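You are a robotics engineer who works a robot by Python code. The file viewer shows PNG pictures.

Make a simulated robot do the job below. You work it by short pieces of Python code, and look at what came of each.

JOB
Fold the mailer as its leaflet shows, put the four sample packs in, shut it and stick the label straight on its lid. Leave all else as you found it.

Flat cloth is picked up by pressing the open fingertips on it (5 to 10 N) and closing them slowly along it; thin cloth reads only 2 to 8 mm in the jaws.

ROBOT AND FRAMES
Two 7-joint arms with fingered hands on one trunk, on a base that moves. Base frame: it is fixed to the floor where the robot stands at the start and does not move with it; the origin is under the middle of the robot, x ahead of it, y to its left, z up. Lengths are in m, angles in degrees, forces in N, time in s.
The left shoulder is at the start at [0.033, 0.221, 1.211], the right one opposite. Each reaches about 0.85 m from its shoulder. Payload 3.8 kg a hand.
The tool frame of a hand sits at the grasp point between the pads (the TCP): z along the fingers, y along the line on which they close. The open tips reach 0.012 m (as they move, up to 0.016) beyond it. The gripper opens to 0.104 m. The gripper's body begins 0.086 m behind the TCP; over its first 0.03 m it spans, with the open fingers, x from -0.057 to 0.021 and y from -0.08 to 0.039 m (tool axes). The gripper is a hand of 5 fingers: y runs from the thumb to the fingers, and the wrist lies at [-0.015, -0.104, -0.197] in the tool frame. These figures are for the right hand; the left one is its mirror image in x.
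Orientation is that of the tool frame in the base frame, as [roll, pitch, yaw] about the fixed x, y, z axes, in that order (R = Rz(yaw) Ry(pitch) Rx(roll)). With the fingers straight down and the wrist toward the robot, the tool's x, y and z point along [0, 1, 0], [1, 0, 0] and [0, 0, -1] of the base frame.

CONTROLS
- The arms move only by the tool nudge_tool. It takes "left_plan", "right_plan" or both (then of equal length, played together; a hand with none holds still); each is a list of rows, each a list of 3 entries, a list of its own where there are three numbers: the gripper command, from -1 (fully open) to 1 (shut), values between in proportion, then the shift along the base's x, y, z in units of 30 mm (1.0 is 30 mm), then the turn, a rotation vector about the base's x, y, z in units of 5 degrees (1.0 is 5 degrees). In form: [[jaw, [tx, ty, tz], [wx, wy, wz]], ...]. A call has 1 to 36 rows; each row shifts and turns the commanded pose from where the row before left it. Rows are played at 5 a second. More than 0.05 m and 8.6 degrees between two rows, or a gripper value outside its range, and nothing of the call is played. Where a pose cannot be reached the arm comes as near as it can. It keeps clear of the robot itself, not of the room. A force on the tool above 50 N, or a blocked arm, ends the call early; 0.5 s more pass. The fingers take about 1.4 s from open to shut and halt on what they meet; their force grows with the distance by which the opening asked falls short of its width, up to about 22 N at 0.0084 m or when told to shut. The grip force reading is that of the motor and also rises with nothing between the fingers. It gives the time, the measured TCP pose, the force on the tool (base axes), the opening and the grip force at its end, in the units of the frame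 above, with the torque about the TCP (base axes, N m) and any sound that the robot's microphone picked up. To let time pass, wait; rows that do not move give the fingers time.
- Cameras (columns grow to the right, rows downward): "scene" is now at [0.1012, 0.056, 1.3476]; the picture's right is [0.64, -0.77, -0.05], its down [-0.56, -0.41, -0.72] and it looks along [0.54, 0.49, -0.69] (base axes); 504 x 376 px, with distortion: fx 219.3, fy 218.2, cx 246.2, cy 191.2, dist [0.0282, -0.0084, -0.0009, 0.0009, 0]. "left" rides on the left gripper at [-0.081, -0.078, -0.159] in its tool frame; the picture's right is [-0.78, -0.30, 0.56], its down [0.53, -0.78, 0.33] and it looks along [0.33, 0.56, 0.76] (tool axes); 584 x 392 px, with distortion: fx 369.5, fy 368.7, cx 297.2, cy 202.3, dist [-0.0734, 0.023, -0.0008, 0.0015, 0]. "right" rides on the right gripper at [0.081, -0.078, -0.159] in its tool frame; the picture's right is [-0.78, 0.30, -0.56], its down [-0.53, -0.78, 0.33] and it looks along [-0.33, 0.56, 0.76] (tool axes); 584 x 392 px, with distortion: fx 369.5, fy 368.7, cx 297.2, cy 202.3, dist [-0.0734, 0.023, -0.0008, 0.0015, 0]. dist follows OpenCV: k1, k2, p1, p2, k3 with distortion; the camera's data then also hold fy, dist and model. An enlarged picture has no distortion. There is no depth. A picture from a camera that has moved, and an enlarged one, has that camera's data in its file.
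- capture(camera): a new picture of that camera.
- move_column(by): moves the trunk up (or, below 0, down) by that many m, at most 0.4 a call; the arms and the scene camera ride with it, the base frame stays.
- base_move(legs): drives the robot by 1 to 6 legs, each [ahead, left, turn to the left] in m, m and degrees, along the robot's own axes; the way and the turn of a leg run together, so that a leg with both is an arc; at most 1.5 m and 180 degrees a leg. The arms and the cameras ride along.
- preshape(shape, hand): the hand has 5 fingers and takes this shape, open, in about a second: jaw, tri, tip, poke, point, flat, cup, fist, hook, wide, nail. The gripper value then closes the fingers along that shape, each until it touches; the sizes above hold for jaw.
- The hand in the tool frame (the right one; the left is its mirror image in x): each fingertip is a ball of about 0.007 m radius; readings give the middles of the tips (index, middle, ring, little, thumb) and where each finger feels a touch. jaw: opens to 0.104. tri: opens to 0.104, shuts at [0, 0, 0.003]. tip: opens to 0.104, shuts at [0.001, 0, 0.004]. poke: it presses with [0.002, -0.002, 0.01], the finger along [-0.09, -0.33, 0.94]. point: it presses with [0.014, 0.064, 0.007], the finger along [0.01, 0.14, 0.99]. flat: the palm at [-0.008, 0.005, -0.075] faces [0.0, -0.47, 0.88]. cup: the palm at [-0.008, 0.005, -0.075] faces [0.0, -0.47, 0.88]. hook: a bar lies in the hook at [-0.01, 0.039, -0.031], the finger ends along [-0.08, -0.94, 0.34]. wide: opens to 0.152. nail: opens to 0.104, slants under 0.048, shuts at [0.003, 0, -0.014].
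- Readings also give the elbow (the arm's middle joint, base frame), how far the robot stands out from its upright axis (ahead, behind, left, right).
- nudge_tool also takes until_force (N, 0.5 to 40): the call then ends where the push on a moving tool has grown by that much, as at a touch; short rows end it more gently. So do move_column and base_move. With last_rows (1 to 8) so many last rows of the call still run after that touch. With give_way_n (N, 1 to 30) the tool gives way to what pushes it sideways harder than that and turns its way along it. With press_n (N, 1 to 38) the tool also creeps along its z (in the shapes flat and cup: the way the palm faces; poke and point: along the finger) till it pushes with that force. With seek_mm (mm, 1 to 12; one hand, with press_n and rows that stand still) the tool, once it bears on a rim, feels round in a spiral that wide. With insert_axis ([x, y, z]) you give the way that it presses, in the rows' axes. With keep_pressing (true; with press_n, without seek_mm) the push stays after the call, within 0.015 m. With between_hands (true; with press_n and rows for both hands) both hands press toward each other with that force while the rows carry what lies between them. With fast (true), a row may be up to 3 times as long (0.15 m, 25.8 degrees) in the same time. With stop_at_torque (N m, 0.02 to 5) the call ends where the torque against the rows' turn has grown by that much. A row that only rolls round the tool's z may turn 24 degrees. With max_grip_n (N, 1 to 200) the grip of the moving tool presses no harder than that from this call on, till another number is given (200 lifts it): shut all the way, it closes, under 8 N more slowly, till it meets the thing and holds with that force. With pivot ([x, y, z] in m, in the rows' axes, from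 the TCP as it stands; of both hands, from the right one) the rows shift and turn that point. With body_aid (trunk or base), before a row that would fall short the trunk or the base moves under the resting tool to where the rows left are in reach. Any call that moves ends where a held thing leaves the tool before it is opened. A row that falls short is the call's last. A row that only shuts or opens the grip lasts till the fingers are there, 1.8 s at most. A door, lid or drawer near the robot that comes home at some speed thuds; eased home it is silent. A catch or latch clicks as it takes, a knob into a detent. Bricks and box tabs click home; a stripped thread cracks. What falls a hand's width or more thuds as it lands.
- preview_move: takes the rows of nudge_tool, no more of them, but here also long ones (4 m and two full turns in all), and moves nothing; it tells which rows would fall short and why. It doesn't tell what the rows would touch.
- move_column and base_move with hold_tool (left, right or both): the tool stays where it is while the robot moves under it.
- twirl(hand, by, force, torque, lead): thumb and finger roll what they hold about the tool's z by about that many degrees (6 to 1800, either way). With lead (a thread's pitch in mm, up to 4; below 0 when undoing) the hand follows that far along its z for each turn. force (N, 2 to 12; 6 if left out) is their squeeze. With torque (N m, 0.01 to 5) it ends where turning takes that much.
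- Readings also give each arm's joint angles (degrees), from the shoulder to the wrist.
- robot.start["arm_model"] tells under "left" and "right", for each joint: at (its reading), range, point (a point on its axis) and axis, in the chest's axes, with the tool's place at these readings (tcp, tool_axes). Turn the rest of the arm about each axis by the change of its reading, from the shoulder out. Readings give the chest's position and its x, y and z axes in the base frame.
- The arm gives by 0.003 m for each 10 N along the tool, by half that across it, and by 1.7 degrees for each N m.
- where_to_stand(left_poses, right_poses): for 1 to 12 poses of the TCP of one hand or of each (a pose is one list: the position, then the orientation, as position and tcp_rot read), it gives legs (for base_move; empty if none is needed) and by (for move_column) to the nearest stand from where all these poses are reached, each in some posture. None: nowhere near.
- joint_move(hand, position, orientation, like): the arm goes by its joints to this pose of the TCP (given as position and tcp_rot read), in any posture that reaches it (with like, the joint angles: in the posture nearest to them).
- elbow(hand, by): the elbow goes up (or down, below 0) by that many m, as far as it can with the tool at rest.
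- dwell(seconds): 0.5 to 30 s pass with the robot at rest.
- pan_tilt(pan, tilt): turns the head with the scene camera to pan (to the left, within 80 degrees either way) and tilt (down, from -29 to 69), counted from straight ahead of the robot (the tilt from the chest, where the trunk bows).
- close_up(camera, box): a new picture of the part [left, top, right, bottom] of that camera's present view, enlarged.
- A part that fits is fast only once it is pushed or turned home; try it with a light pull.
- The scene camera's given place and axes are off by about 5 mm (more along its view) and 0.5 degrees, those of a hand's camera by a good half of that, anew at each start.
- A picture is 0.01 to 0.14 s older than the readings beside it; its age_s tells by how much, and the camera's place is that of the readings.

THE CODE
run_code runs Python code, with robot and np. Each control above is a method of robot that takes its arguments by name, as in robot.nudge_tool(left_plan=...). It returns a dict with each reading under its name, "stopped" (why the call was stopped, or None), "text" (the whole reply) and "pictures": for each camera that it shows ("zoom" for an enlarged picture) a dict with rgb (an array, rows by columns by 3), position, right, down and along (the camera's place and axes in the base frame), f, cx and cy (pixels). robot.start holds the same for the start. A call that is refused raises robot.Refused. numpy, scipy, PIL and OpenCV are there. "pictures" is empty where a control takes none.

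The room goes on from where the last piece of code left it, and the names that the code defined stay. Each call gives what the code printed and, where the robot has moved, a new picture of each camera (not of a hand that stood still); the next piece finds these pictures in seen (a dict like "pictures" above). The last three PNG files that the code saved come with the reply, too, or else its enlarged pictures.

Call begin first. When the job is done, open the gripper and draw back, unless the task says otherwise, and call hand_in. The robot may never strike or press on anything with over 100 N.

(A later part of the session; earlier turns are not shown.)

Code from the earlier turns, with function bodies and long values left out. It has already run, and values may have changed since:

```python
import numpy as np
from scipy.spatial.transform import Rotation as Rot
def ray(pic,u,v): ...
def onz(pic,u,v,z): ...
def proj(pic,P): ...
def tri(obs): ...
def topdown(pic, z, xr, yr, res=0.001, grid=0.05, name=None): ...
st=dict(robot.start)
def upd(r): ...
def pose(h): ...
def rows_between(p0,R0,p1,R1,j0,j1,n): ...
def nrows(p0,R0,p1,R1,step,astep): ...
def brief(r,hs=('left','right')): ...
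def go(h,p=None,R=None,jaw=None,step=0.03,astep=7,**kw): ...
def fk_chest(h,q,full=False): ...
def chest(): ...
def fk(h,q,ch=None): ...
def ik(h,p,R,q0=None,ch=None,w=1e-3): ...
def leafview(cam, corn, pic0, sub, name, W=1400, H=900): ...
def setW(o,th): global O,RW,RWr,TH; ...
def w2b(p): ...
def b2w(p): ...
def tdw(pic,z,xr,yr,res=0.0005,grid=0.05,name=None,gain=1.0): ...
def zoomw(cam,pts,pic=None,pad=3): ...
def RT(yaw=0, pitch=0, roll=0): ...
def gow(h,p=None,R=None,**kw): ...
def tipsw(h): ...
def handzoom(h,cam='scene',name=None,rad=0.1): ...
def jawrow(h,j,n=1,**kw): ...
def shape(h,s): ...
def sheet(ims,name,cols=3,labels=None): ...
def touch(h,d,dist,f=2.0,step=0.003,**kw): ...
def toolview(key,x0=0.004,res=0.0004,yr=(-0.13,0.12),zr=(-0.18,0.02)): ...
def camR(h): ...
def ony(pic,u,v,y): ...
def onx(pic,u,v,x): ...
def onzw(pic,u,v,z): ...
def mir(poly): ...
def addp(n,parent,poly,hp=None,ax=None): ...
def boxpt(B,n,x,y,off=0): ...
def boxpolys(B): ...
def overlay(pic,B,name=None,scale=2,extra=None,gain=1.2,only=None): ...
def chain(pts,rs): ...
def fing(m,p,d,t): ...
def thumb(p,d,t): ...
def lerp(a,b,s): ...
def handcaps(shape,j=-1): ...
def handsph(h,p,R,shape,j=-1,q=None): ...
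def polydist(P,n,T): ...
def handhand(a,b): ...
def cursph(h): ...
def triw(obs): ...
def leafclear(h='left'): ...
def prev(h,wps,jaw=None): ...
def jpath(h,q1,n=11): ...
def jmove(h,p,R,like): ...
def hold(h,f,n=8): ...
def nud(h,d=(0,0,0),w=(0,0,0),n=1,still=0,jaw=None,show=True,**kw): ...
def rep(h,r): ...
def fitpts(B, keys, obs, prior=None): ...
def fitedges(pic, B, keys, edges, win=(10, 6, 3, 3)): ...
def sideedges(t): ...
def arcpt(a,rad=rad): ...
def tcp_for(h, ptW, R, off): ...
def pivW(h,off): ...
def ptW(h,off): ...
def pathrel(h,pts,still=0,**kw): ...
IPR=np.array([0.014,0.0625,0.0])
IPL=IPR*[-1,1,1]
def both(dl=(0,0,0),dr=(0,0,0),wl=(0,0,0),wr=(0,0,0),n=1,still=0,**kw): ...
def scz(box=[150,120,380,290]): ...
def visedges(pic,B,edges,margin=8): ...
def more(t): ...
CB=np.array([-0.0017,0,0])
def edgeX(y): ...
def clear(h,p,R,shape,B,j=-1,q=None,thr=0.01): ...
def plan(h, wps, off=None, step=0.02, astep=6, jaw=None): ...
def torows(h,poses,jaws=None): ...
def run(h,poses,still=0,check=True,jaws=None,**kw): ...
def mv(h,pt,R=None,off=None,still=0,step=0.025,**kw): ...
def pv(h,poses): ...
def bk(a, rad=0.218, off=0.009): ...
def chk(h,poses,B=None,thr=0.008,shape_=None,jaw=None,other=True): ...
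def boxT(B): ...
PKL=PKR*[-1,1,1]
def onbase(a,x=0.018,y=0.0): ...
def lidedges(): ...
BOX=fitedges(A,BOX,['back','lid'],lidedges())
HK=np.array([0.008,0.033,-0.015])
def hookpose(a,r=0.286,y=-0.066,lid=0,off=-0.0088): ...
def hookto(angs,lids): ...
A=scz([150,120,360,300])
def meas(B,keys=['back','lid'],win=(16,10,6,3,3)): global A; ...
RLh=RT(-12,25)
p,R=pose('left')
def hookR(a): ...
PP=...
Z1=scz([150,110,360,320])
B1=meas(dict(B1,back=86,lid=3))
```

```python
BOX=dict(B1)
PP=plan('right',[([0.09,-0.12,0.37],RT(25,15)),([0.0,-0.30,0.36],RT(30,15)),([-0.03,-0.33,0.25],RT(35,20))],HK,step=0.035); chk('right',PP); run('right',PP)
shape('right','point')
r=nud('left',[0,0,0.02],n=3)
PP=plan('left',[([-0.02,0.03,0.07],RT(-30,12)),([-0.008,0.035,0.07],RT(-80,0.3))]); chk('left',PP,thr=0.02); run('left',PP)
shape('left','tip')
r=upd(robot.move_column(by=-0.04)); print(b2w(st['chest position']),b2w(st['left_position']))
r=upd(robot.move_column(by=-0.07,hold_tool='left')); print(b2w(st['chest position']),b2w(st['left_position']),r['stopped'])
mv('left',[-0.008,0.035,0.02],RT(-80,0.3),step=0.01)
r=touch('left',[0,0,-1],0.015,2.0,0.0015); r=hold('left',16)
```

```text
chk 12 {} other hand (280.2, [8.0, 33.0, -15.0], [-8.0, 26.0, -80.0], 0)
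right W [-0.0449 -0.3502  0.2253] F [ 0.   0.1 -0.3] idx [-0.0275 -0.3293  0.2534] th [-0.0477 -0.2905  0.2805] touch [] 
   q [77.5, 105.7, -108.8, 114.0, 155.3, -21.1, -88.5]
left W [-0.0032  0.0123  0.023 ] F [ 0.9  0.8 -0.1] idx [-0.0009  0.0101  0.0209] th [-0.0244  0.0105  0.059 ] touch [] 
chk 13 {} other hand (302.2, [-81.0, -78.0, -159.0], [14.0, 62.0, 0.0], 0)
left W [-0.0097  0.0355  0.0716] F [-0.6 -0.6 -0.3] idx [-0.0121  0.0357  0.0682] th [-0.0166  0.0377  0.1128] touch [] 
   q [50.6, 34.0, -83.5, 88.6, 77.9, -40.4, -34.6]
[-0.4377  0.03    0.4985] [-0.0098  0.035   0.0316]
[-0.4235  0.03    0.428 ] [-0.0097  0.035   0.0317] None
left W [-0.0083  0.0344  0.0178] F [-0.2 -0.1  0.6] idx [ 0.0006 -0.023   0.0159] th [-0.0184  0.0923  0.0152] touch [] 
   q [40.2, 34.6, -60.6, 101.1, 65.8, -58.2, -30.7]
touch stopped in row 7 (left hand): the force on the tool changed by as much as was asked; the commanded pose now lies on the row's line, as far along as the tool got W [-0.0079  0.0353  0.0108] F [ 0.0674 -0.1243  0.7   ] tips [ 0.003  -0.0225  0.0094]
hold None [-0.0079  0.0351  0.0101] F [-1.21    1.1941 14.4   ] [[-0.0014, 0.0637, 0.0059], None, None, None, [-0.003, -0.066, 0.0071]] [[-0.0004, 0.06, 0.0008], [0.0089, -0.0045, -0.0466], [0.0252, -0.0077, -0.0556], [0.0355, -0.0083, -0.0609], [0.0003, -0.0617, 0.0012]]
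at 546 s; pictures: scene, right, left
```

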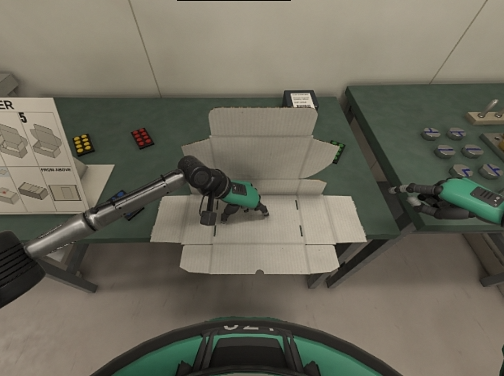

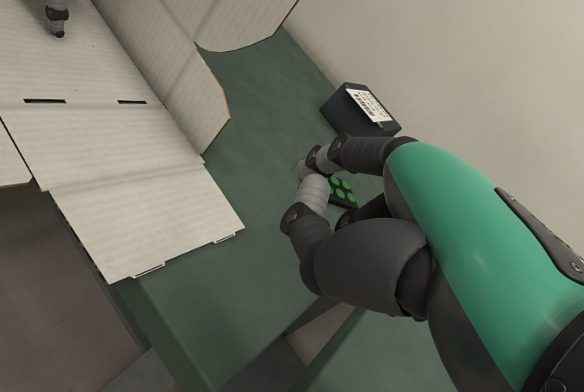

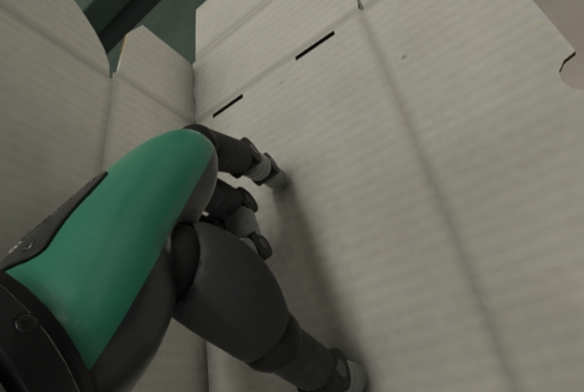

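```python
def fw(a,r=0.062,y=-0.06,off=-0.0095):
    Bq=dict(BOX,front=a); return boxpt(Bq,'front',-0.0785-r,y,off)+CB,Bq
def fwR(a): return RT(38,np.interp(a,[0,40,90,120],[68,62,45,35]))
print(st['right_joint angles'],b2w(st['right_elbow']),b2w(st['right_position']))
q=[-30,15,5,100,130,-60,-120]
for a in (-8,0,20,40,60,80,100,118):
    pt,Bq=fw(a); Bq['front']=max(a,0); R=fwR(a); p=tcp_for('right',pt,R,IPR); q,e,ea=ik('right',w2b(p),R,q0=q)
    print(a,pt,q.round(),round(e,1),clear('right',p,R,'point',Bq,q=q),handhand(handsph('right',p,R,'point',-1,q),cursph('left'))[0])
p,R=pose('left'); print(clear('left',b2w(p),R,'tip',dict(BOX,front=118),-1,st['left_joint angles'],0.03))
PP=plan('right',[([-0.19,-0.22,0.08],RT(45,55)),([-0.20,-0.11,-0.03],RT(38,68)),(fw(-14)[0],None)],IPR,step=0.03); pv('right',PP); chk('right',PP)
```

```text
[93.4, 111.4, -118.2, 116.8, 142.2, -24.2, -78.9] [-0.4647 -0.4703  0.4115] [-0.0443 -0.3493  0.1157]
-8 [-0.1408 -0.0602 -0.0165] [ -28.   -0.    8.   75.  137.  -76. -148.] 0.0 {'front': (3.2, (13, 59, -22))} 128.9
0 [-0.1429 -0.0602 -0.008 ] [ -30.   -0.    8.   78.  137.  -75. -147.] 0.0 {'front': (-5.0, (13, 61, -17))} 129.8
20 [-0.1429 -0.0602  0.0139] [ -36.   -0.    8.   89.  135.  -69. -143.] 0.0 {'front': (-0.8, (13, 61, -17))} 129.1
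40 [-0.1354 -0.0602  0.0344] [ -40.    1.    7.   98.  133.  -62. -138.] 0.0 {'front': (1.8, (14, 62, 0))} 122.2
60 [-0.1214 -0.0601  0.0512] [ -44.    4.    6.  109.  127.  -51. -129.] 0.0 {'front': (2.2, (14, 62, 0))} 109.6
80 [-0.1025 -0.0601  0.0621] [ -45.   10.    4.  118.  120.  -39. -118.] 0.0 {'front': (2.4, (14, 62, 0))} 93.4
100 [-0.081  -0.0601  0.066 ] [ -44.   21.    0.  123.  111.  -26. -103.] 0.0 {'front': (2.4, (14, 62, 0))} 75.6
118 [-0.0615 -0.0601  0.0629] [-41.  25.  -1. 126.  88. -23. -76.] 0.0 {'front': (2.2, (14, 62, 0))} 60.1
{'base': (-3.4, (-6, 59, 3)), 'front': (8.3, (-7, -39, -60)), 'lid': (27.8, (44, 20, -82)), 'outL': (20.5, (0, -60, 2)), 'table': (-0.4, (-6, 59, 3))}
17 right hand would fall short: row 5, 6, 7, 8, 9, 10, 11, 12, 13, 14, 15, 16, 17 (row 5: joint 3, 5 at its end (1 is at the shoulder); short by 0.024 m and 4.0 degrees; another posture of the arm reaches the last pose; with body_aid the robot looks for a place from which the rows are in reach)
chk 17 {} other hand (127.8, [14.0, 62.0, 0.0], [-6.0, 59.0, 3.0], 16)
at 548 s; pictures: scene
```

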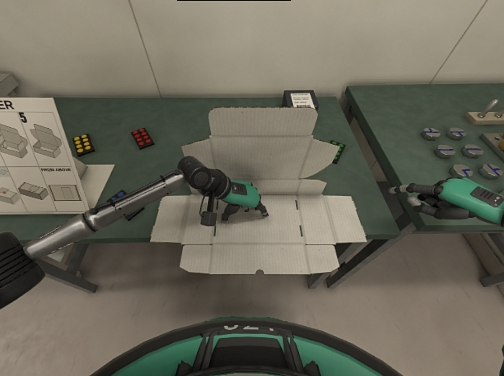

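```python
mv('right',[-0.03,-0.38,0.24],None)
q1,e,ea=ik('right',w2b([-0.10,-0.36,0.18]),RT(45,40),q0=[-40,40,10,130,115,-35,-85]); print(q1,e); jpath('right',q1,9)
```

```text
right W [-0.0307 -0.3833  0.2403] F [-0.8 -0.7 -0.1] idx [ 0.0093 -0.3379  0.262 ] th [-0.0247 -0.3569  0.2762] touch [] 
   q [88.7, 115.6, -92.6, 116.6, 134.9, -40.3, -58.5]
[-45.8278  37.8042  50.2585 112.8405 131.8682 -65.0233 -81.7432] 0.001331888610681194
0.0 [-0.0312 -0.3838  0.2402] elb [-0.4848 -0.4665  0.4322] leaf 0.809 minz 0.254 other 364.9
0.1 [-0.0084 -0.329   0.2456] elb [-0.4313 -0.4791  0.4515] leaf 0.743 minz 0.254 other 307.9
0.2 [ 0.0043 -0.2597  0.2422] elb [-0.3807 -0.4835  0.4415] leaf 0.670 minz 0.250 other 245.1
0.4 [ 0.0049 -0.1962  0.2399] elb [-0.3458 -0.4808  0.4074] leaf 0.610 minz 0.253 other 201.5
0.5 [ 0.0005 -0.157   0.2427] elb [-0.3357 -0.4722  0.3592] leaf 0.578 minz 0.262 other 189.4
0.6 [-0.0034 -0.1545  0.2441] elb [-0.3543 -0.4586  0.3094] leaf 0.582 minz 0.261 other 196.2
0.8 [-0.0112 -0.1926  0.2337] elb [-0.3997 -0.44    0.271 ] leaf 0.624 minz 0.226 other 218.5
0.9 [-0.0379 -0.2657  0.2082] elb [-0.4649 -0.4164  0.2552] leaf 0.698 minz 0.210 other 258.1
1.0 [-0.1  -0.36  0.18] elb [-0.5383 -0.3872  0.2698] leaf 0.798 minz 0.195 other 332.6
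at 552 s; pictures: scene, right
```

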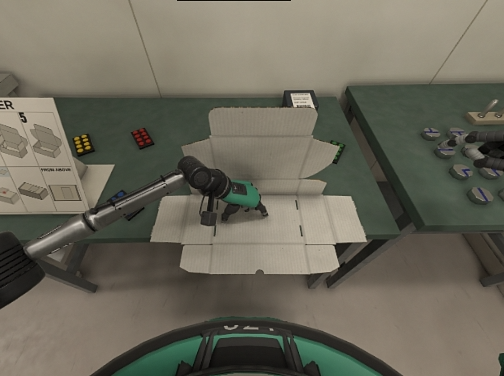

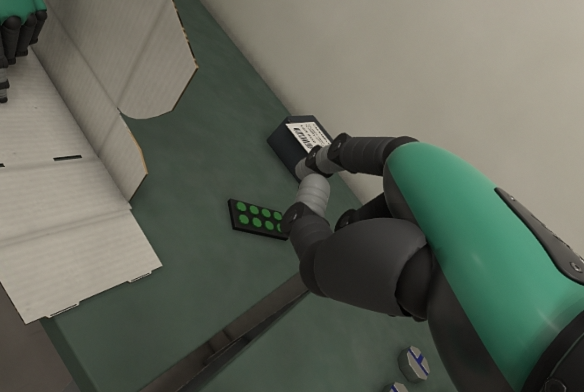

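```python
def hops(h,p,R,q1,n=4,dry=False):
    q0=np.array(st[h+'_joint angles']); p0,R0=pose(h); p0=b2w(p0); rv=(R*R0.inv()).as_rotvec(); qs=q0
    L=[]
    for i in range(1,n+1):
        s=i/n; pi=p0+(np.array(p)-p0)*s; Ri=Rot.from_rotvec(rv*s)*R0
        q,e,ea=ik(h,w2b(pi),Ri,q0=q0+(np.array(q1)-q0)*s)
        dev=max(np.linalg.norm(b2w(fk(h,qs+(q-qs)*t)[0])-pi) for t in np.linspace(0,1,7)); print(q.round(),round(e,1),'dev %.3f'%dev); qs=q; L.append((pi,Ri,q))
    if not dry:
        for pi,Ri,q in L: jmove(h,pi,Ri,q)
hops('right',[-0.10,-0.38,0.22],RT(45,35),q1,4,dry=True)
hops('right',[-0.10,-0.38,0.22],RT(45,35),q1,4)
PP=plan('right',[([-0.19,-0.22,0.08],RT(45,55)),([-0.20,-0.11,-0.03],RT(38,68)),(fw(-14)[0],None)],IPR,step=0.03); pv('right',PP); chk('right',PP)
```

```text
[ 71. 119. -85. 117. 158. -38. -81.] 0.0 dev 0.018
[-28.  40.  54. 116. 107. -75. -53.] 0.0 dev 0.228
[-38.  41.  57. 115. 118. -70. -62.] 0.0 dev 0.018
[-49.  43.  59. 114. 131. -67. -73.] 0.0 dev 0.018
[ 71. 119. -85. 117. 158. -38. -81.] 0.0 dev 0.018
[-28.  40.  54. 116. 107. -75. -53.] 0.0 dev 0.228
[-38.  41.  57. 115. 118. -70. -62.] 0.0 dev 0.018
[-49.  43.  59. 114. 131. -67. -73.] 0.0 dev 0.018
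right W [-0.0478 -0.3836  0.2353] q [73.5, 119.0, -85.6, 117.0, 156.2, -38.1, -79.3] None
right W [-0.0653 -0.3818  0.2303] q [-34.4, 42.7, 55.6, 116.5, 111.6, -69.7, -54.9] None
right W [-0.0829 -0.3813  0.2256] q [-35.9, 39.6, 56.6, 115.5, 116.6, -71.8, -61.2] None
right W [-0.0997 -0.3809  0.2197] q [-44.1, 40.1, 58.0, 114.3, 126.7, -69.6, -70.7] None
17 right hand would fall short: row 16, 17 (row 16: the arm would meet the robot's body; short by 0.025 m and 0.0 degrees; another posture of the arm reaches the last pose; with body_aid the robot looks for a place from which the rows are in reach)
chk 17 {} other hand (130.2, [14.0, 62.0, 0.0], [-6.0, 59.0, 3.0], 16)
at 562 s; pictures: scene, right
```

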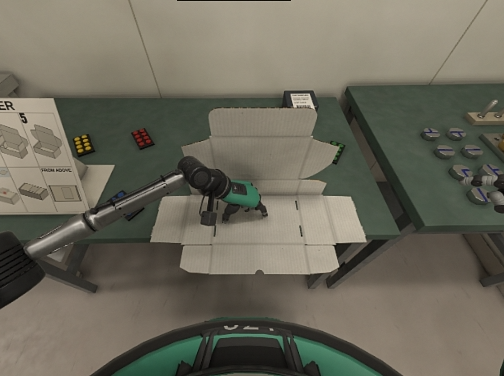

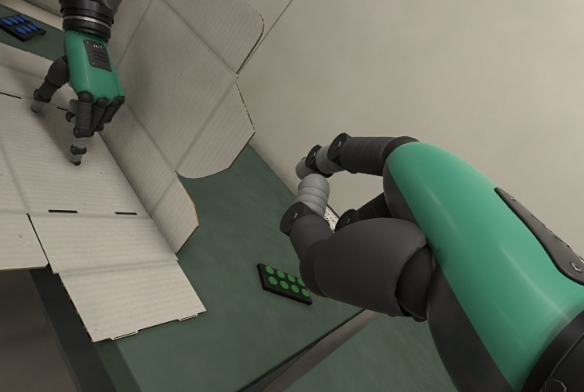

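```python
def fw(a,r=0.063,y=-0.07,off=-0.009):
    Bq=dict(BOX,front=a); return boxpt(Bq,'front',-0.0785-r,y,off)+CB,Bq
def fwR(a): return RT(np.interp(a,[0,25,60],[52,46,36]),np.interp(a,[0,40,90,120],[68,62,45,35]))
for a in (-14,0,15,30,45,60,80,100,118):
    pt,Bq=fw(a); Bq['front']=max(a,0); R=fwR(a); p=tcp_for('right',pt,R,IPR); print(a,clear('right',p,R,'point',Bq))
PP=plan('right',[([-0.19,-0.22,0.08],RT(50,55)),([-0.19,-0.13,-0.03],RT(52,68)),(fw(-14)[0],None)]+[(fw(a)[0],fwR(a)) for a in (0,15,30,45,60,80,100,118)],IPR,step=0.03); pv('right',PP)
```

```text
-14 {'front': (8.5, (12, 56, -31))}
0 {'front': (-5.8, (13, 59, -22)), 'feR': (3.6, (-28, 25, -80))}
15 {'front': (-2.9, (13, 61, -17)), 'feR': (8.3, (-44, 20, -82))}
30 {'front': (0.3, (13, 61, -17))}
45 {'front': (1.4, (14, 62, 0))}
60 {'front': (1.7, (14, 62, 0))}
80 {'front': (1.9, (14, 62, 0))}
100 {'front': (1.9, (14, 62, 0))}
118 {'front': (1.7, (14, 62, 0))}
27 every row is in reach
at 564 s; pictures: scene
```

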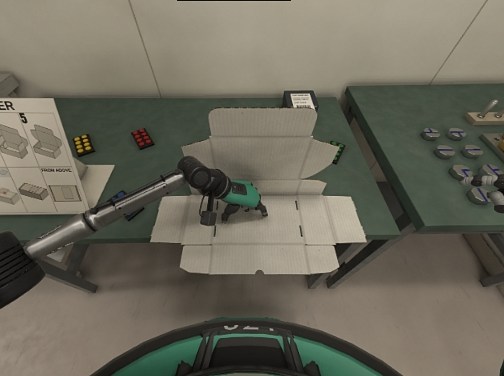

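```python
run('right',plan('right',[([-0.19,-0.22,0.08],RT(50,55)),([-0.19,-0.13,-0.03],RT(52,68)),(fw(-14)[0],None)],IPR,step=0.025),still=2)
def fwto(angs,still=3): 
    r=run('right',plan('right',[(fw(a)[0],fwR(a)) for a in angs],IPR,step=0.007),still=still); print('left',np.array(r['left_contact_force'])@RW,r.get('left_touch')); return r
fwto([0,15]); fwto([30,45,60])
A=scz([150,110,380,300])
```

```text
right W [-0.1443 -0.0939 -0.08  ] F [0.2 0.7 0.4] idx [-0.1414 -0.0665 -0.022 ] th [-0.1668 -0.0931 -0.0411] touch [] 
    right_mean force: [0.48, 0.21, -0.12]
   q [-19.9, 4.5, 9.7, 68.2, 127.7, -84.9, -138.5]
right W [-0.1497 -0.1017 -0.0486] F [ 1.6 -0.5 -5.1] idx [-0.1434 -0.0742  0.0069] th [-0.1709 -0.0987 -0.0091] touch [[-0.1517, -0.087, 0.02], None, None, None, None] 
    right_mean force: [0.9, 0.61, -4.24]
   q [-29.0, 5.7, 8.4, 82.9, 131.4, -76.1, -135.6]
left [ 1.4948 -0.2356 16.9   ] [[-0.0029, 0.0585, 0.0094], None, None, None, [-0.0031, -0.0635, 0.008]]
right W [-0.1424 -0.1015  0.004 ] F [-2.   1.  -0.5] idx [-0.1221 -0.0683  0.0591] th [-0.1567 -0.0892  0.0448] touch [[-0.1132, -0.0662, 0.0621], None, None, None, None] 
    right_mean force: [-2.37, 0.04, -2.72]
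   q [-45.6, 6.3, 5.0, 109.9, 132.6, -48.6, -133.5]
left [ 1.8317 -0.8573 16.3   ] [[-0.0035, 0.058, 0.0092], None, None, None, [-0.0028, -0.0643, 0.0077]]
at 577 s; pictures: scene, right, 505_zoom.png
```

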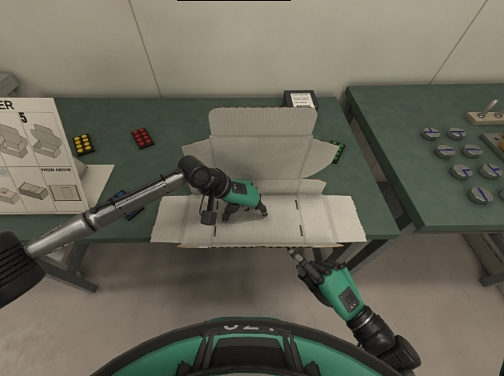

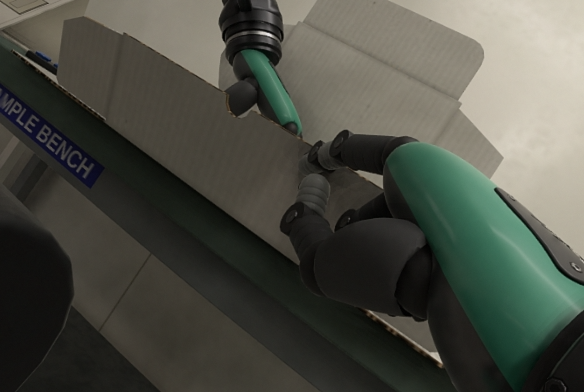

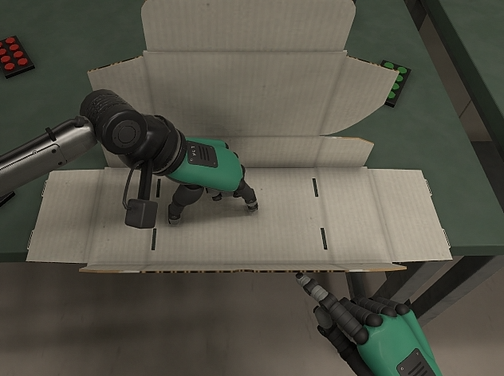

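```python
def fw(a,r=0.056,y=-0.07,off=-0.009):
    Bq=dict(BOX,front=a); return boxpt(Bq,'front',-0.0785-r,y,off)+CB,Bq
FEd=[('front',(-.1555,.02),(-.1555,.12)),('feL',(-.09,.1945),(-.138,.1945)),('feL',(-.138,.1945),(-.151,.17)),('feL',(-.151,.17),(-.154,.12))]
fwto([70,85,100,115])
A=scz([150,110,380,300]); overlay(A,dict(BOX,front=112),'b.png')
fwto([100,85,70])
A=scz([150,110,380,300]); overlay(A,dict(BOX,front=85),'a.png');
```

```text
right W [-0.0989 -0.1095  0.0209] F [-4.2  0.7  0. ] idx [-0.0665 -0.0699  0.0581] th [-0.1025 -0.0897  0.0611] touch [[-0.0583, -0.0679, 0.0579], None, None, None, None] 
    right_mean force: [-3.64, -0.65, -0.03]
   q [-41.8, 37.6, -6.6, 124.9, 120.4, -9.4, -102.0]
left [ 2.1089 -0.6267 16.3   ] [[-0.0034, 0.0581, 0.0091], None, None, None, [-0.0024, -0.0636, 0.0084]]
right W [-0.1325 -0.1054  0.0026] F [-0.9  0.2  0.8] idx [-0.1093 -0.0711  0.0523] th [-0.1443 -0.0916  0.0437] touch [] 
    right_mean force: [0.06, -0.11, 0.02]
   q [-45.3, 9.7, 3.8, 112.4, 130.2, -42.1, -128.9]
left [ 1.4483 -0.7433 16.6   ] [[-0.0034, 0.0583, 0.0085], None, None, None, [-0.0036, -0.0639, 0.0077]]
at 586 s; pictures: scene, right, b.png, a.png
```

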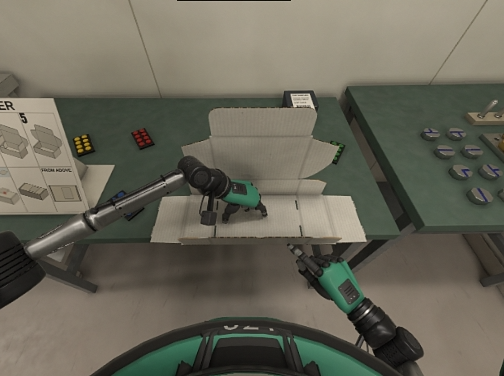

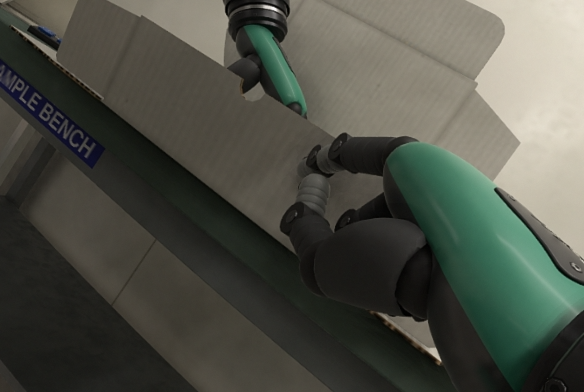

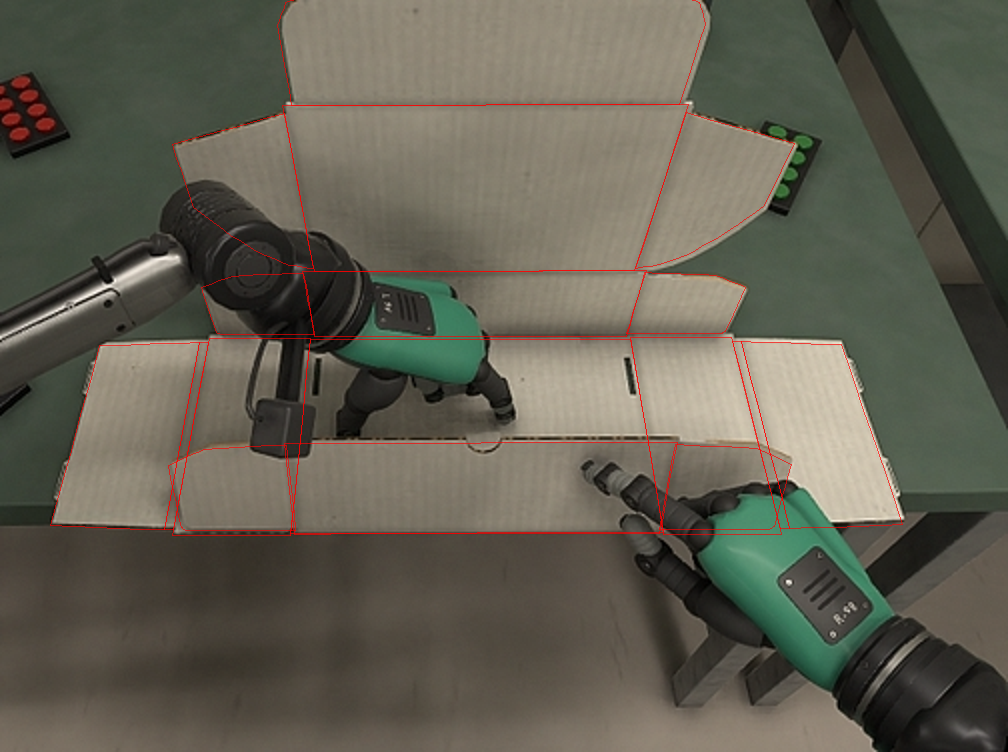

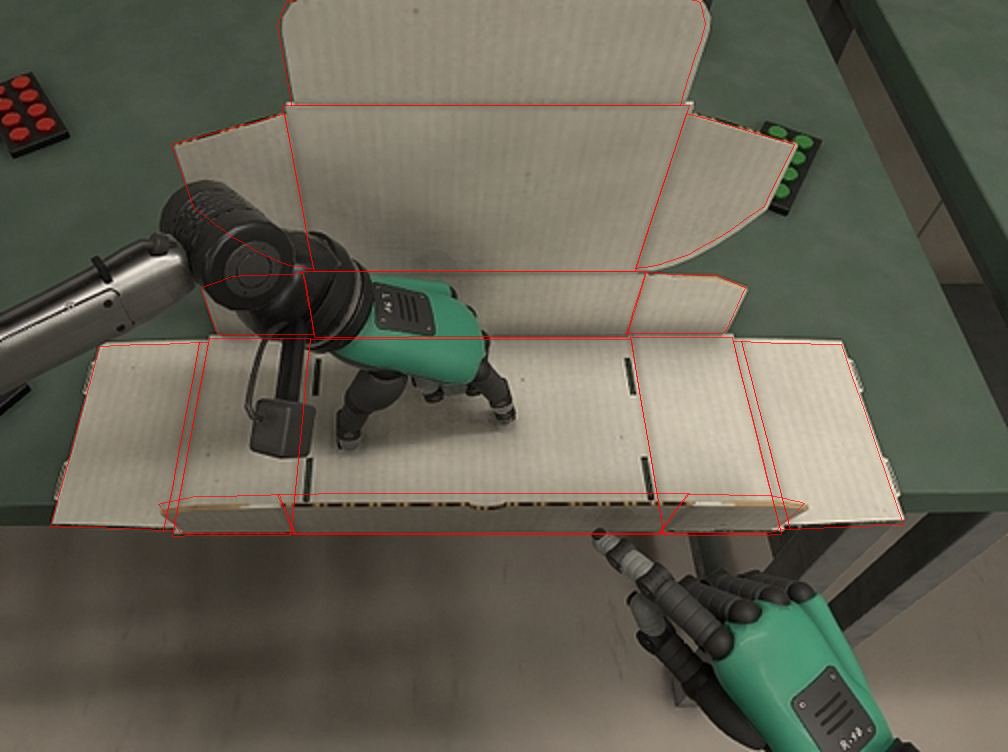

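```python
BOX['x']+=0.001
fwto([85,100,115,124.5]); r=upd(robot.dwell(seconds=2))
fwto([105,88,72])
A=scz([150,110,380,300])
BOX=fitedges(A,BOX,['x','y','yaw'],sideedges('R')[1:]+sideedges('L')[1:])
BOX=fitedges(A,dict(BOX,front=87),['front'],[('front',(-.1555,.02),(-.1555,.12)),('front',(-.1555,-.02),(-.1555,-.12))],win=(8,4,2))
overlay(A,BOX,'a.png');
```

```text
right W [-0.0913 -0.1111  0.0189] F [-3.6 -0.4  0.2] idx [-0.058  -0.0701  0.0567] th [-0.0938 -0.0908  0.0589] touch [[-0.0491, -0.0678, 0.0565], None, None, None, None] 
    right_mean force: [-3.56, -0.98, 0.36]
   q [-38.5, 43.6, -9.8, 124.9, 118.2, -4.5, -95.3]
left [ 1.4871 -0.9635 16.1   ] [[-0.0033, 0.0577, 0.0086], None, None, None, [-0.0029, -0.0648, 0.0083]]
right W [-0.1283 -0.1056  0.0033] F [-0.2 -0.3 -0.2] idx [-0.1036 -0.0713  0.0527] th [-0.1396 -0.0917  0.0445] touch [] 
    right_mean force: [0.04, 0.17, 0.02]
   q [-45.1, 10.9, 3.2, 113.3, 130.0, -40.3, -127.7]
left [ 0.8939 -1.2045 17.2   ] [[-0.0034, 0.0574, 0.0094], None, None, None, [-0.0026, -0.0625, 0.0077]]
{'x': 0.0019, 'y': -0.0007, 'yaw': 0.1707} n 58 med 0.25
{'front': 92.4502} n 37 med 0.25
at 597 s; pictures: scene, right, a.png
```

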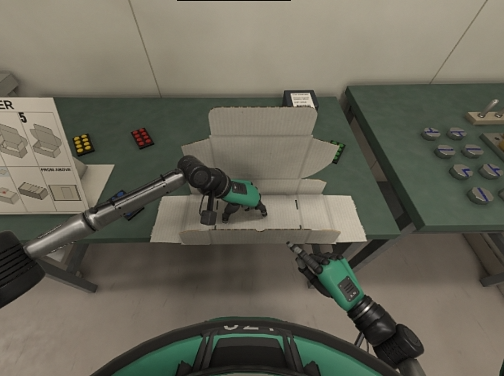

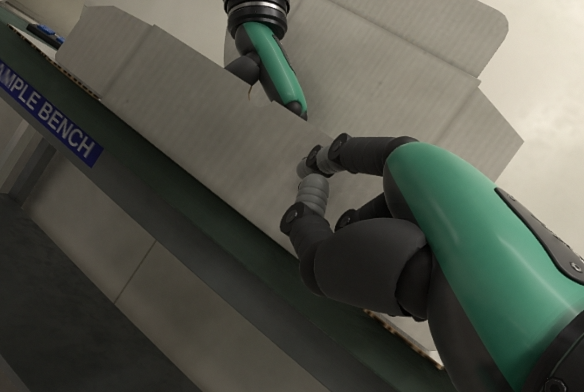

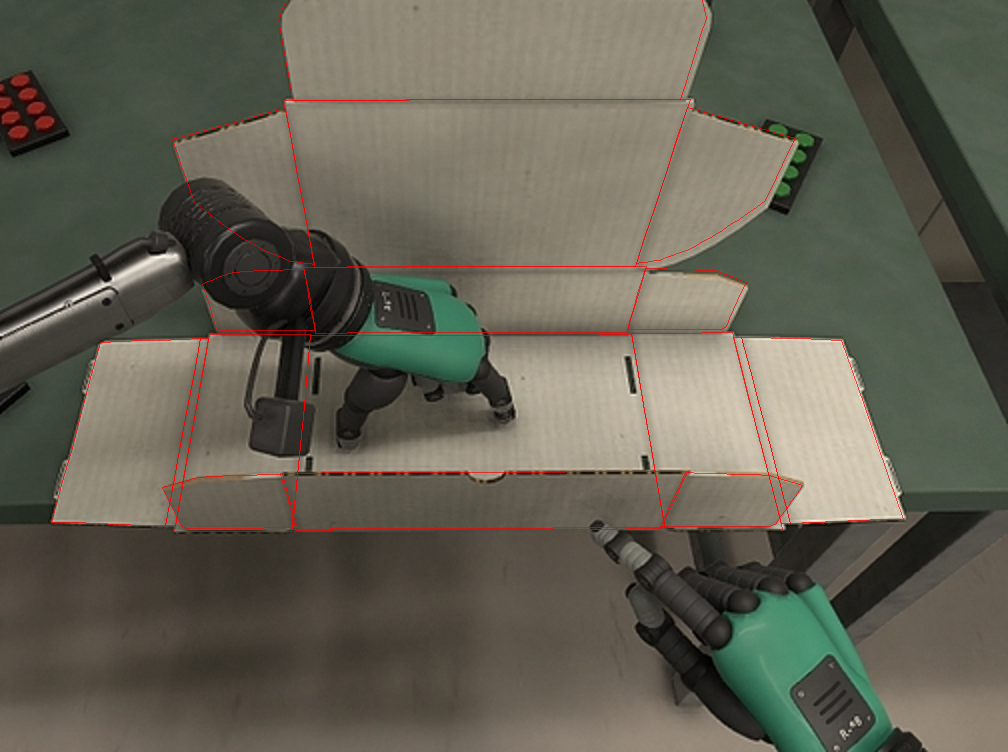

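```python
PP=plan('right',[([-0.135,-0.10,0.06],RT(45,50)),([-0.15,-0.27,0.10],RT(65,40))],IPR); chk('right',PP); run('right',PP)
r=nud('left',[0,0,0.012],n=3)
r=upd(robot.base_move(legs=[[0.07,-0.025,0]],hold_tool='left')); print(r['stopped'],r['robot x, y, heading'],b2w(r['chest position'])); rep('left',r); rep('right',r)
r=upd(robot.pan_tilt(pan=0,tilt=56))
A=scz([130,80,380,300]); overlay(A,BOX,'a.png');
```

```text
chk 12 {} other hand (113.9, [14.0, 62.0, 0.0], [-6.0, 45.0, -37.0], 0)
right W [-0.157  -0.3203  0.0592] F [0.9 0.8 0.2] idx [-0.1488 -0.2704  0.1001] th [-0.1708 -0.3064  0.0997] touch [] 
   q [-44.4, 44.5, 29.8, 97.5, 136.5, -77.1, -108.6]
left W [-0.0071  0.0343  0.0151] F [ 0.5 -0.5 -0.3] idx [-0.0004 -0.011   0.0108] th [-0.0179  0.093   0.0128] touch [[-0.0013, -0.0133, 0.0029], None, None, None, None] 
None [0.0752, 0.3057, 16.3] [-0.3545  0.0061  0.4274]
left W [-0.0106  0.0343  0.015 ] F [-0.3  0.2 -0.5] idx [-0.0007 -0.0233  0.0124] th [-0.0214  0.093   0.0128] touch [] 
right W [-0.0876 -0.3441  0.0578] F [-0.8 -0.8 -0.7] idx [-0.0794 -0.2941  0.0985] th [-0.1012 -0.3302  0.0983] touch []
at 608 s; pictures: scene, right, left, a.png
```

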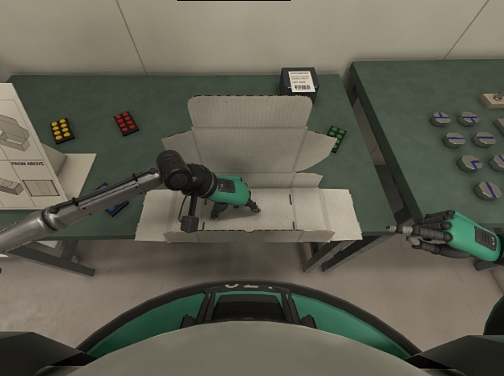

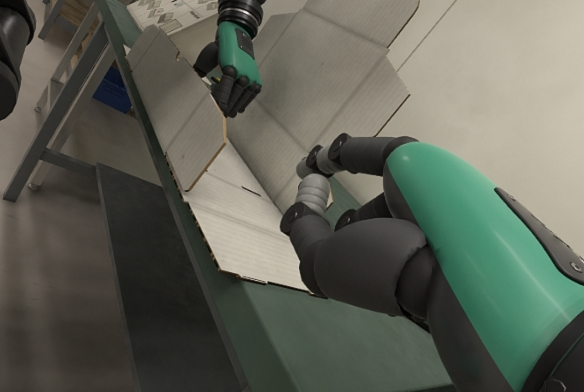

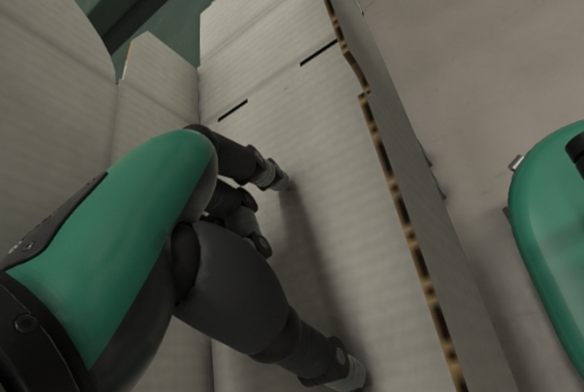

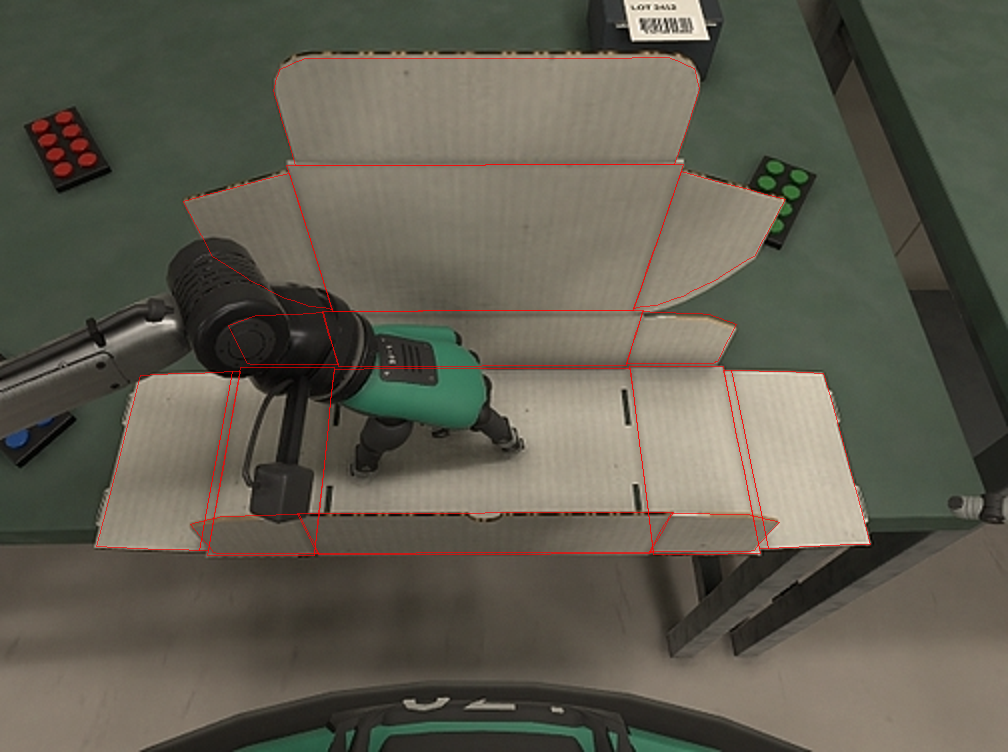

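```python
r=touch('left',[0,0,-1],0.012,2.0,0.0015); r=hold('left',12)
def earpt(n,a,r=0.056,hgt=0.040,off=-0.0088):
    s=1 if n[-1]=='L' else -1; fx=-1 if n[0]=='f' else 1
    Bq=dict(BOX); Bq[n]=a; return boxpt(Bq,n,fx*(0.0785+hgt),s*(0.1195+r),off)+CB,Bq
def feR_R(a): return RT(np.interp(a,[0,60,125],[55,75,92]),38)
for a in (-10,0,30,60,90,110,125):
    pt,Bq=earpt('feR',a); Bq['feR']=max(a,0); R=feR_R(a); p=tcp_for('right',pt,R,IPR); print(a,pt,clear('right',p,R,'point',Bq),handhand(handsph('right',p,R,'point'),cursph('left'))[0])
PP=plan('right',[([-0.115,-0.23,0.07],RT(55,38)),(earpt('feR',-12)[0],feR_R(0))],IPR); chk('right',PP)
pv('right',plan('right',[([-0.115,-0.23,0.07],RT(55,38))]+[(earpt('feR',a)[0],feR_R(a)) for a in (-12,30,60,90,125)],IPR))
```

```text
touch stopped in row 5 (left hand): the force on the tool changed by as much as was asked; the commanded pose now lies on the row's line, as far along as the tool got W [-0.0084  0.0333  0.0129] F [0.2202 0.0389 1.4   ] tips [ 0.0027 -0.0251  0.0105]
hold None [-0.0083  0.0321  0.0105] F [ 1.3551 -1.7589 12.    ] [[-0.0024, 0.0596, 0.0073], None, None, None, [-0.0007, -0.0633, 0.0064]] [[-0.0006, 0.0557, 0.0031], [0.0089, -0.0045, -0.0466], [0.0252, -0.0077, -0.0556], [0.0355, -0.0083, -0.0609], [0.0002, -0.0619, 0.0009]]
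-10 [-0.096  -0.1738  0.0438] {} 162.4
0 [-0.0864 -0.1764  0.0434] {'feR': (1.7, (14, 62, 0))} 159.8
30 [-0.0571 -0.174   0.0421] {'feR': (1.5, (14, 62, 0))} 145.4
60 [-0.0329 -0.1572  0.0411] {'feR': (0.8, (14, 62, 0))} 122.8
90 [-0.0203 -0.1305  0.0406] {'feR': (-0.0, (14, 62, 0))} 95.1
110 [-0.0202 -0.1108  0.0406] {'feR': (-0.6, (14, 62, 0))} 76.7
125 [-0.0246 -0.0966  0.0407] {'feR': (-1.0, (14, 62, 0))} 64.8
chk 8 {} other hand (162.8, [14.0, 62.0, 0.0], [-6.0, 59.0, 3.0], 7)
17 every row is in reach
at 614 s; pictures: scene, left
```

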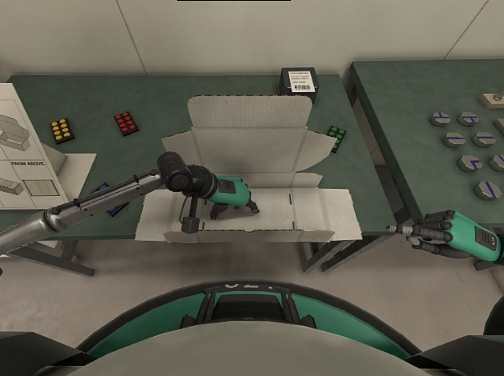

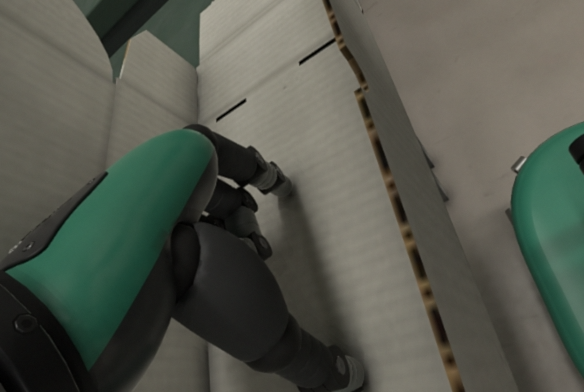

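```python
run('right',PP)
def earto(h,n,angs,Rf,still=3,**kw):
    return run(h,plan(h,[(earpt(n,a,**kw)[0],Rf(a)) for a in angs],IPR if h=='right' else IPL,step=0.008),still=still)
earto('right','feR',[0,15,30,45,60],feR_R)
earto('right','feR',[75,90,105,120],feR_R,still=8)
def boxz(side=0):
    y0,y1={0:(-0.21,0.21),-1:(-0.21,-0.03),1:(0.03,0.21)}[side]
    return zoomw('scene',[[-0.09,y0,0],[-0.09,y1,0],[0.09,y0,0.1],[0.09,y1,0.1],[-0.09,y0,0.08]])
Z=boxz(-1); overlay(Z,dict(BOX,feR=120),'b.png')
earto('right','feR',[105,90,70],feR_R)
Z=boxz(-1); overlay(Z,dict(BOX,feR=90),'a.png');
```

```text
right W [-0.1139 -0.2226  0.0059] F [-0.  -0.8 -0.7] idx [-0.0966 -0.1736  0.045 ] th [-0.1242 -0.2055  0.0461] touch [] 
   q [-50.0, 25.5, 19.6, 114.6, 119.9, -57.9, -108.3]
right W [-0.0329 -0.2071  0.0019] F [0.3 0.  1. ] idx [-0.0324 -0.1563  0.0411] th [-0.0481 -0.1946  0.0423] touch [[-0.0275, -0.1498, 0.04], None, None, None, None] 
    right_mean force: [0.21, -0.49, -0.27]
   q [-20.7, 39.1, 3.6, 97.8, 118.5, -69.4, -101.8]
right W [-0.0097 -0.1498  0.0029] F [0.9 0.  0.8] idx [-0.0241 -0.0998  0.0419] th [-0.0279 -0.142   0.0432] touch [[-0.0299, -0.0941, 0.0404], None, None, None, None] 
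    right_mean force: [0.5, -0.55, 0.39]
   q [-0.9, 37.8, -12.4, 89.7, 113.6, -78.2, -100.0]
right W [-0.024  -0.2011  0.0053] F [-0.4  1.1 -0.8] idx [-0.0269 -0.1491  0.0442] th [-0.04   -0.1893  0.0456] touch [] 
    right_mean force: [0.07, 0.05, 0.29]
   q [-16.1, 39.9, 0.4, 95.7, 117.8, -71.2, -101.5]
at 630 s; pictures: scene, right, b.png, a.png
```

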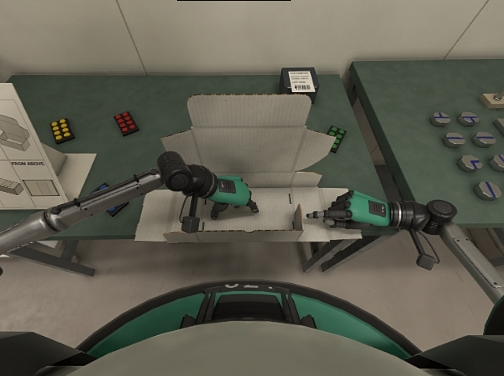

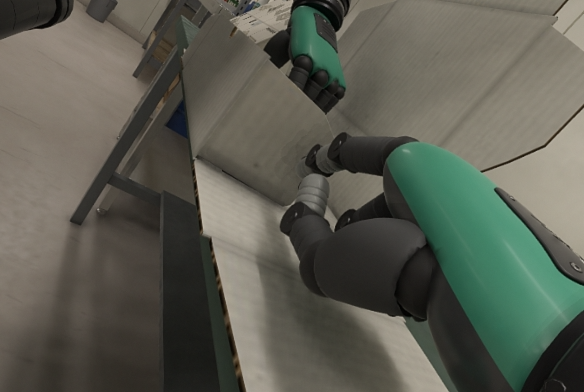

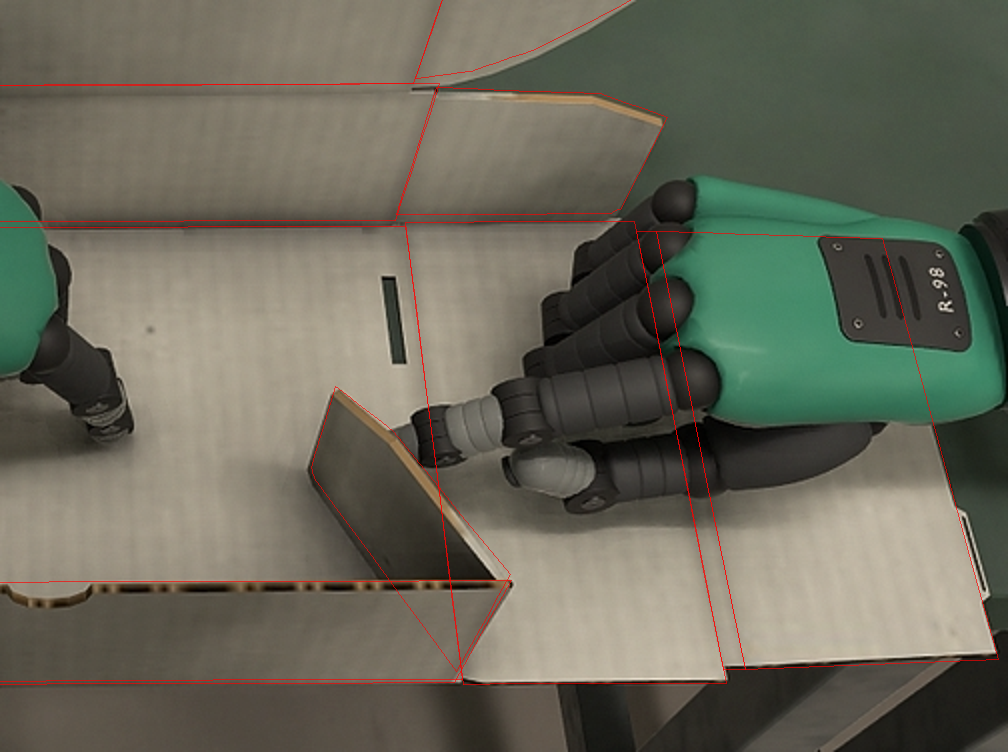

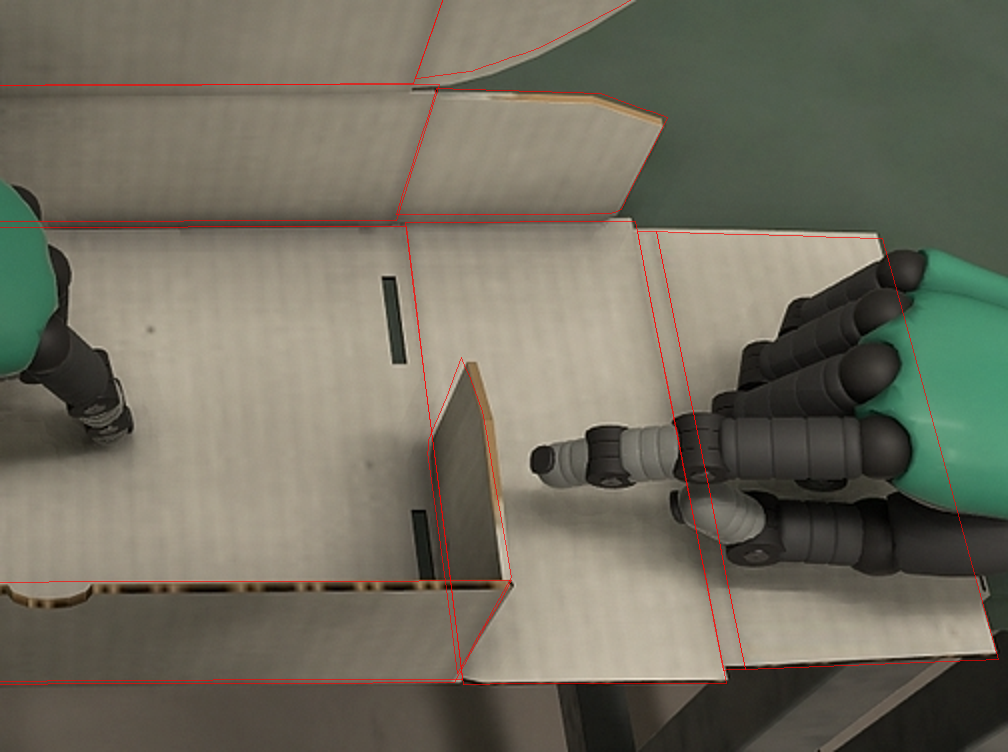

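```python
earto('right','feR',[90,110,125],feR_R,still=8)
earto('right','feR',[105,90,65],feR_R,still=0)
BOX['feR']=93
def beR_R(a): return RT(np.interp(a,[0,50,125],[108,98,72]),35)
for a in (-12,0,30,60,90,110,125):
    pt,Bq=earpt('beR',a); Bq['beR']=max(a,0); R=beR_R(a); p=tcp_for('right',pt,R,IPR); print(a,pt,clear('right',p,R,'point',Bq),handhand(handsph('right',p,R,'point'),cursph('left'))[0])
PP=plan('right',[([-0.02,-0.225,0.05],RT(85,35)),([0.10,-0.225,0.05],RT(108,35)),(earpt('beR',-12)[0],beR_R(0))],IPR); chk('right',PP)
pv('right',plan('right',[([-0.02,-0.225,0.05],RT(85,35)),([0.10,-0.225,0.05],RT(108,35))]+[(earpt('beR',a)[0],beR_R(a)) for a in (-12,30,60,90,125)],IPR,step=0.03))
```

```text
right W [-0.009  -0.1432 -0.0002] F [ 1.8 -1.  -0.8] idx [-0.0246 -0.095   0.0383] th [-0.0273 -0.136   0.0402] touch [[-0.03, -0.0871, 0.0364], None, None, None, None] 
    right_mean force: [0.45, -0.53, 0.1]
   q [1.1, 37.3, -14.4, 88.2, 113.2, -79.0, -100.4]
right W [-0.0273 -0.2061  0.0019] F [0.1 0.1 0.3] idx [-0.029  -0.1552  0.0401] th [-0.043  -0.1938  0.0422] touch [] 
   q [-18.3, 40.1, 1.7, 96.6, 118.5, -69.9, -102.0]
-12 [ 0.1015 -0.1725  0.0427] {'beR': (9.7, (14, 62, 0))} 167.7
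0 [ 0.0901 -0.1759  0.0428] {'beR': (-1.7, (14, 62, 0))} 164.2
30 [ 0.0607 -0.1736  0.0433] {'beR': (-1.5, (14, 62, 0))} 148.8
60 [ 0.0364 -0.157   0.0436] {'beR': (-0.9, (14, 62, 0))} 125.4
90 [ 0.0236 -0.1304  0.0438] {'beR': (-0.0, (14, 62, 0))} 97.6
110 [ 0.0234 -0.1106  0.0438] {'beR': (0.6, (14, 62, 0))} 79.7
125 [ 0.0278 -0.0964  0.0438] {'beR': (1.0, (14, 62, 0))} 68.8
chk 13 {} other hand (136.2, [14.0, 62.0, 0.0], [-6.0, 59.0, 3.0], 0)
18 right hand would fall short: row 7 (row 7: the arm is stretched; short by 0.024 m and 4.0 degrees; another posture of the arm reaches the last pose; with body_aid the robot looks for a place from which the rows are in reach)
at 640 s; pictures: scene, right
```

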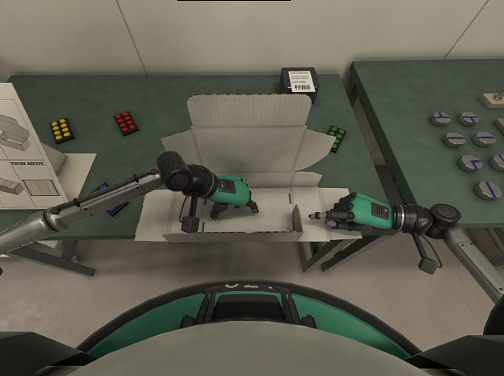

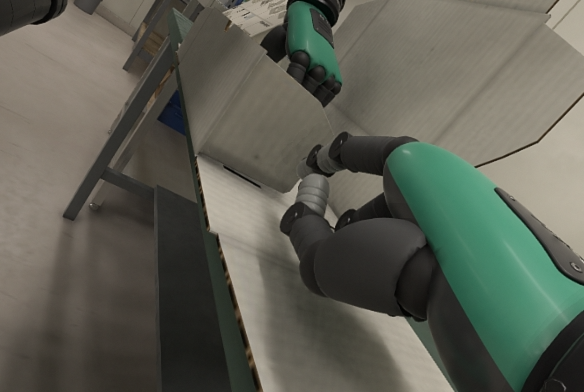

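```python
def beR_R(a): return RT(np.interp(a,[0,50,125],[94,92,72]),33)
for a in (-12,0,15,30):
    pt,Bq=earpt('beR',a); Bq['beR']=max(a,0); R=beR_R(a); p=tcp_for('right',pt,R,IPR); print(a,pt,clear('right',p,R,'point',Bq))
PP=plan('right',[([-0.02,-0.22,0.05],RT(85,33)),([0.10,-0.22,0.05],RT(92,33)),(earpt('beR',-12)[0],beR_R(0))],IPR); chk('right',PP)
run('right',PP)
earto('right','beR',[0,15,30,45,60],beR_R)
Z=boxz(-1); overlay(Z,dict(BOX,beR=60),'a.png');
```

```text
-12 [ 0.1015 -0.1725  0.0427] {'beR': (9.7, (14, 62, 0))}
0 [ 0.0901 -0.1759  0.0428] {'beR': (-1.7, (14, 62, 0))}
15 [ 0.0752 -0.1767  0.0431] {'beR': (-1.6, (14, 62, 0))}
30 [ 0.0607 -0.1736  0.0433] {'beR': (-1.5, (14, 62, 0))}
chk 13 {} other hand (135.0, [14.0, 62.0, 0.0], [-6.0, 59.0, 3.0], 0)
right W [ 0.1205 -0.2225  0.0092] F [ 0.1 -0.2 -0.4] idx [ 0.103  -0.1716  0.0431] th [ 0.1018 -0.2122  0.0487] touch [] 
   q [35.2, 30.8, -20.1, 47.7, 105.0, -95.9, -107.1]
right W [ 0.0483 -0.211   0.0103] F [ 0.5 -1.2  0.1] idx [ 0.0335 -0.1569  0.0453] th [ 0.0301 -0.1991  0.0496] touch [[0.0288, -0.1498, 0.0442], None, None, None, None] 
    right_mean force: [0.93, -1.0, -0.35]
   q [10.6, 40.0, -12.9, 78.4, 111.9, -83.4, -99.0]
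at 649 s; pictures: scene, right, a.png
```

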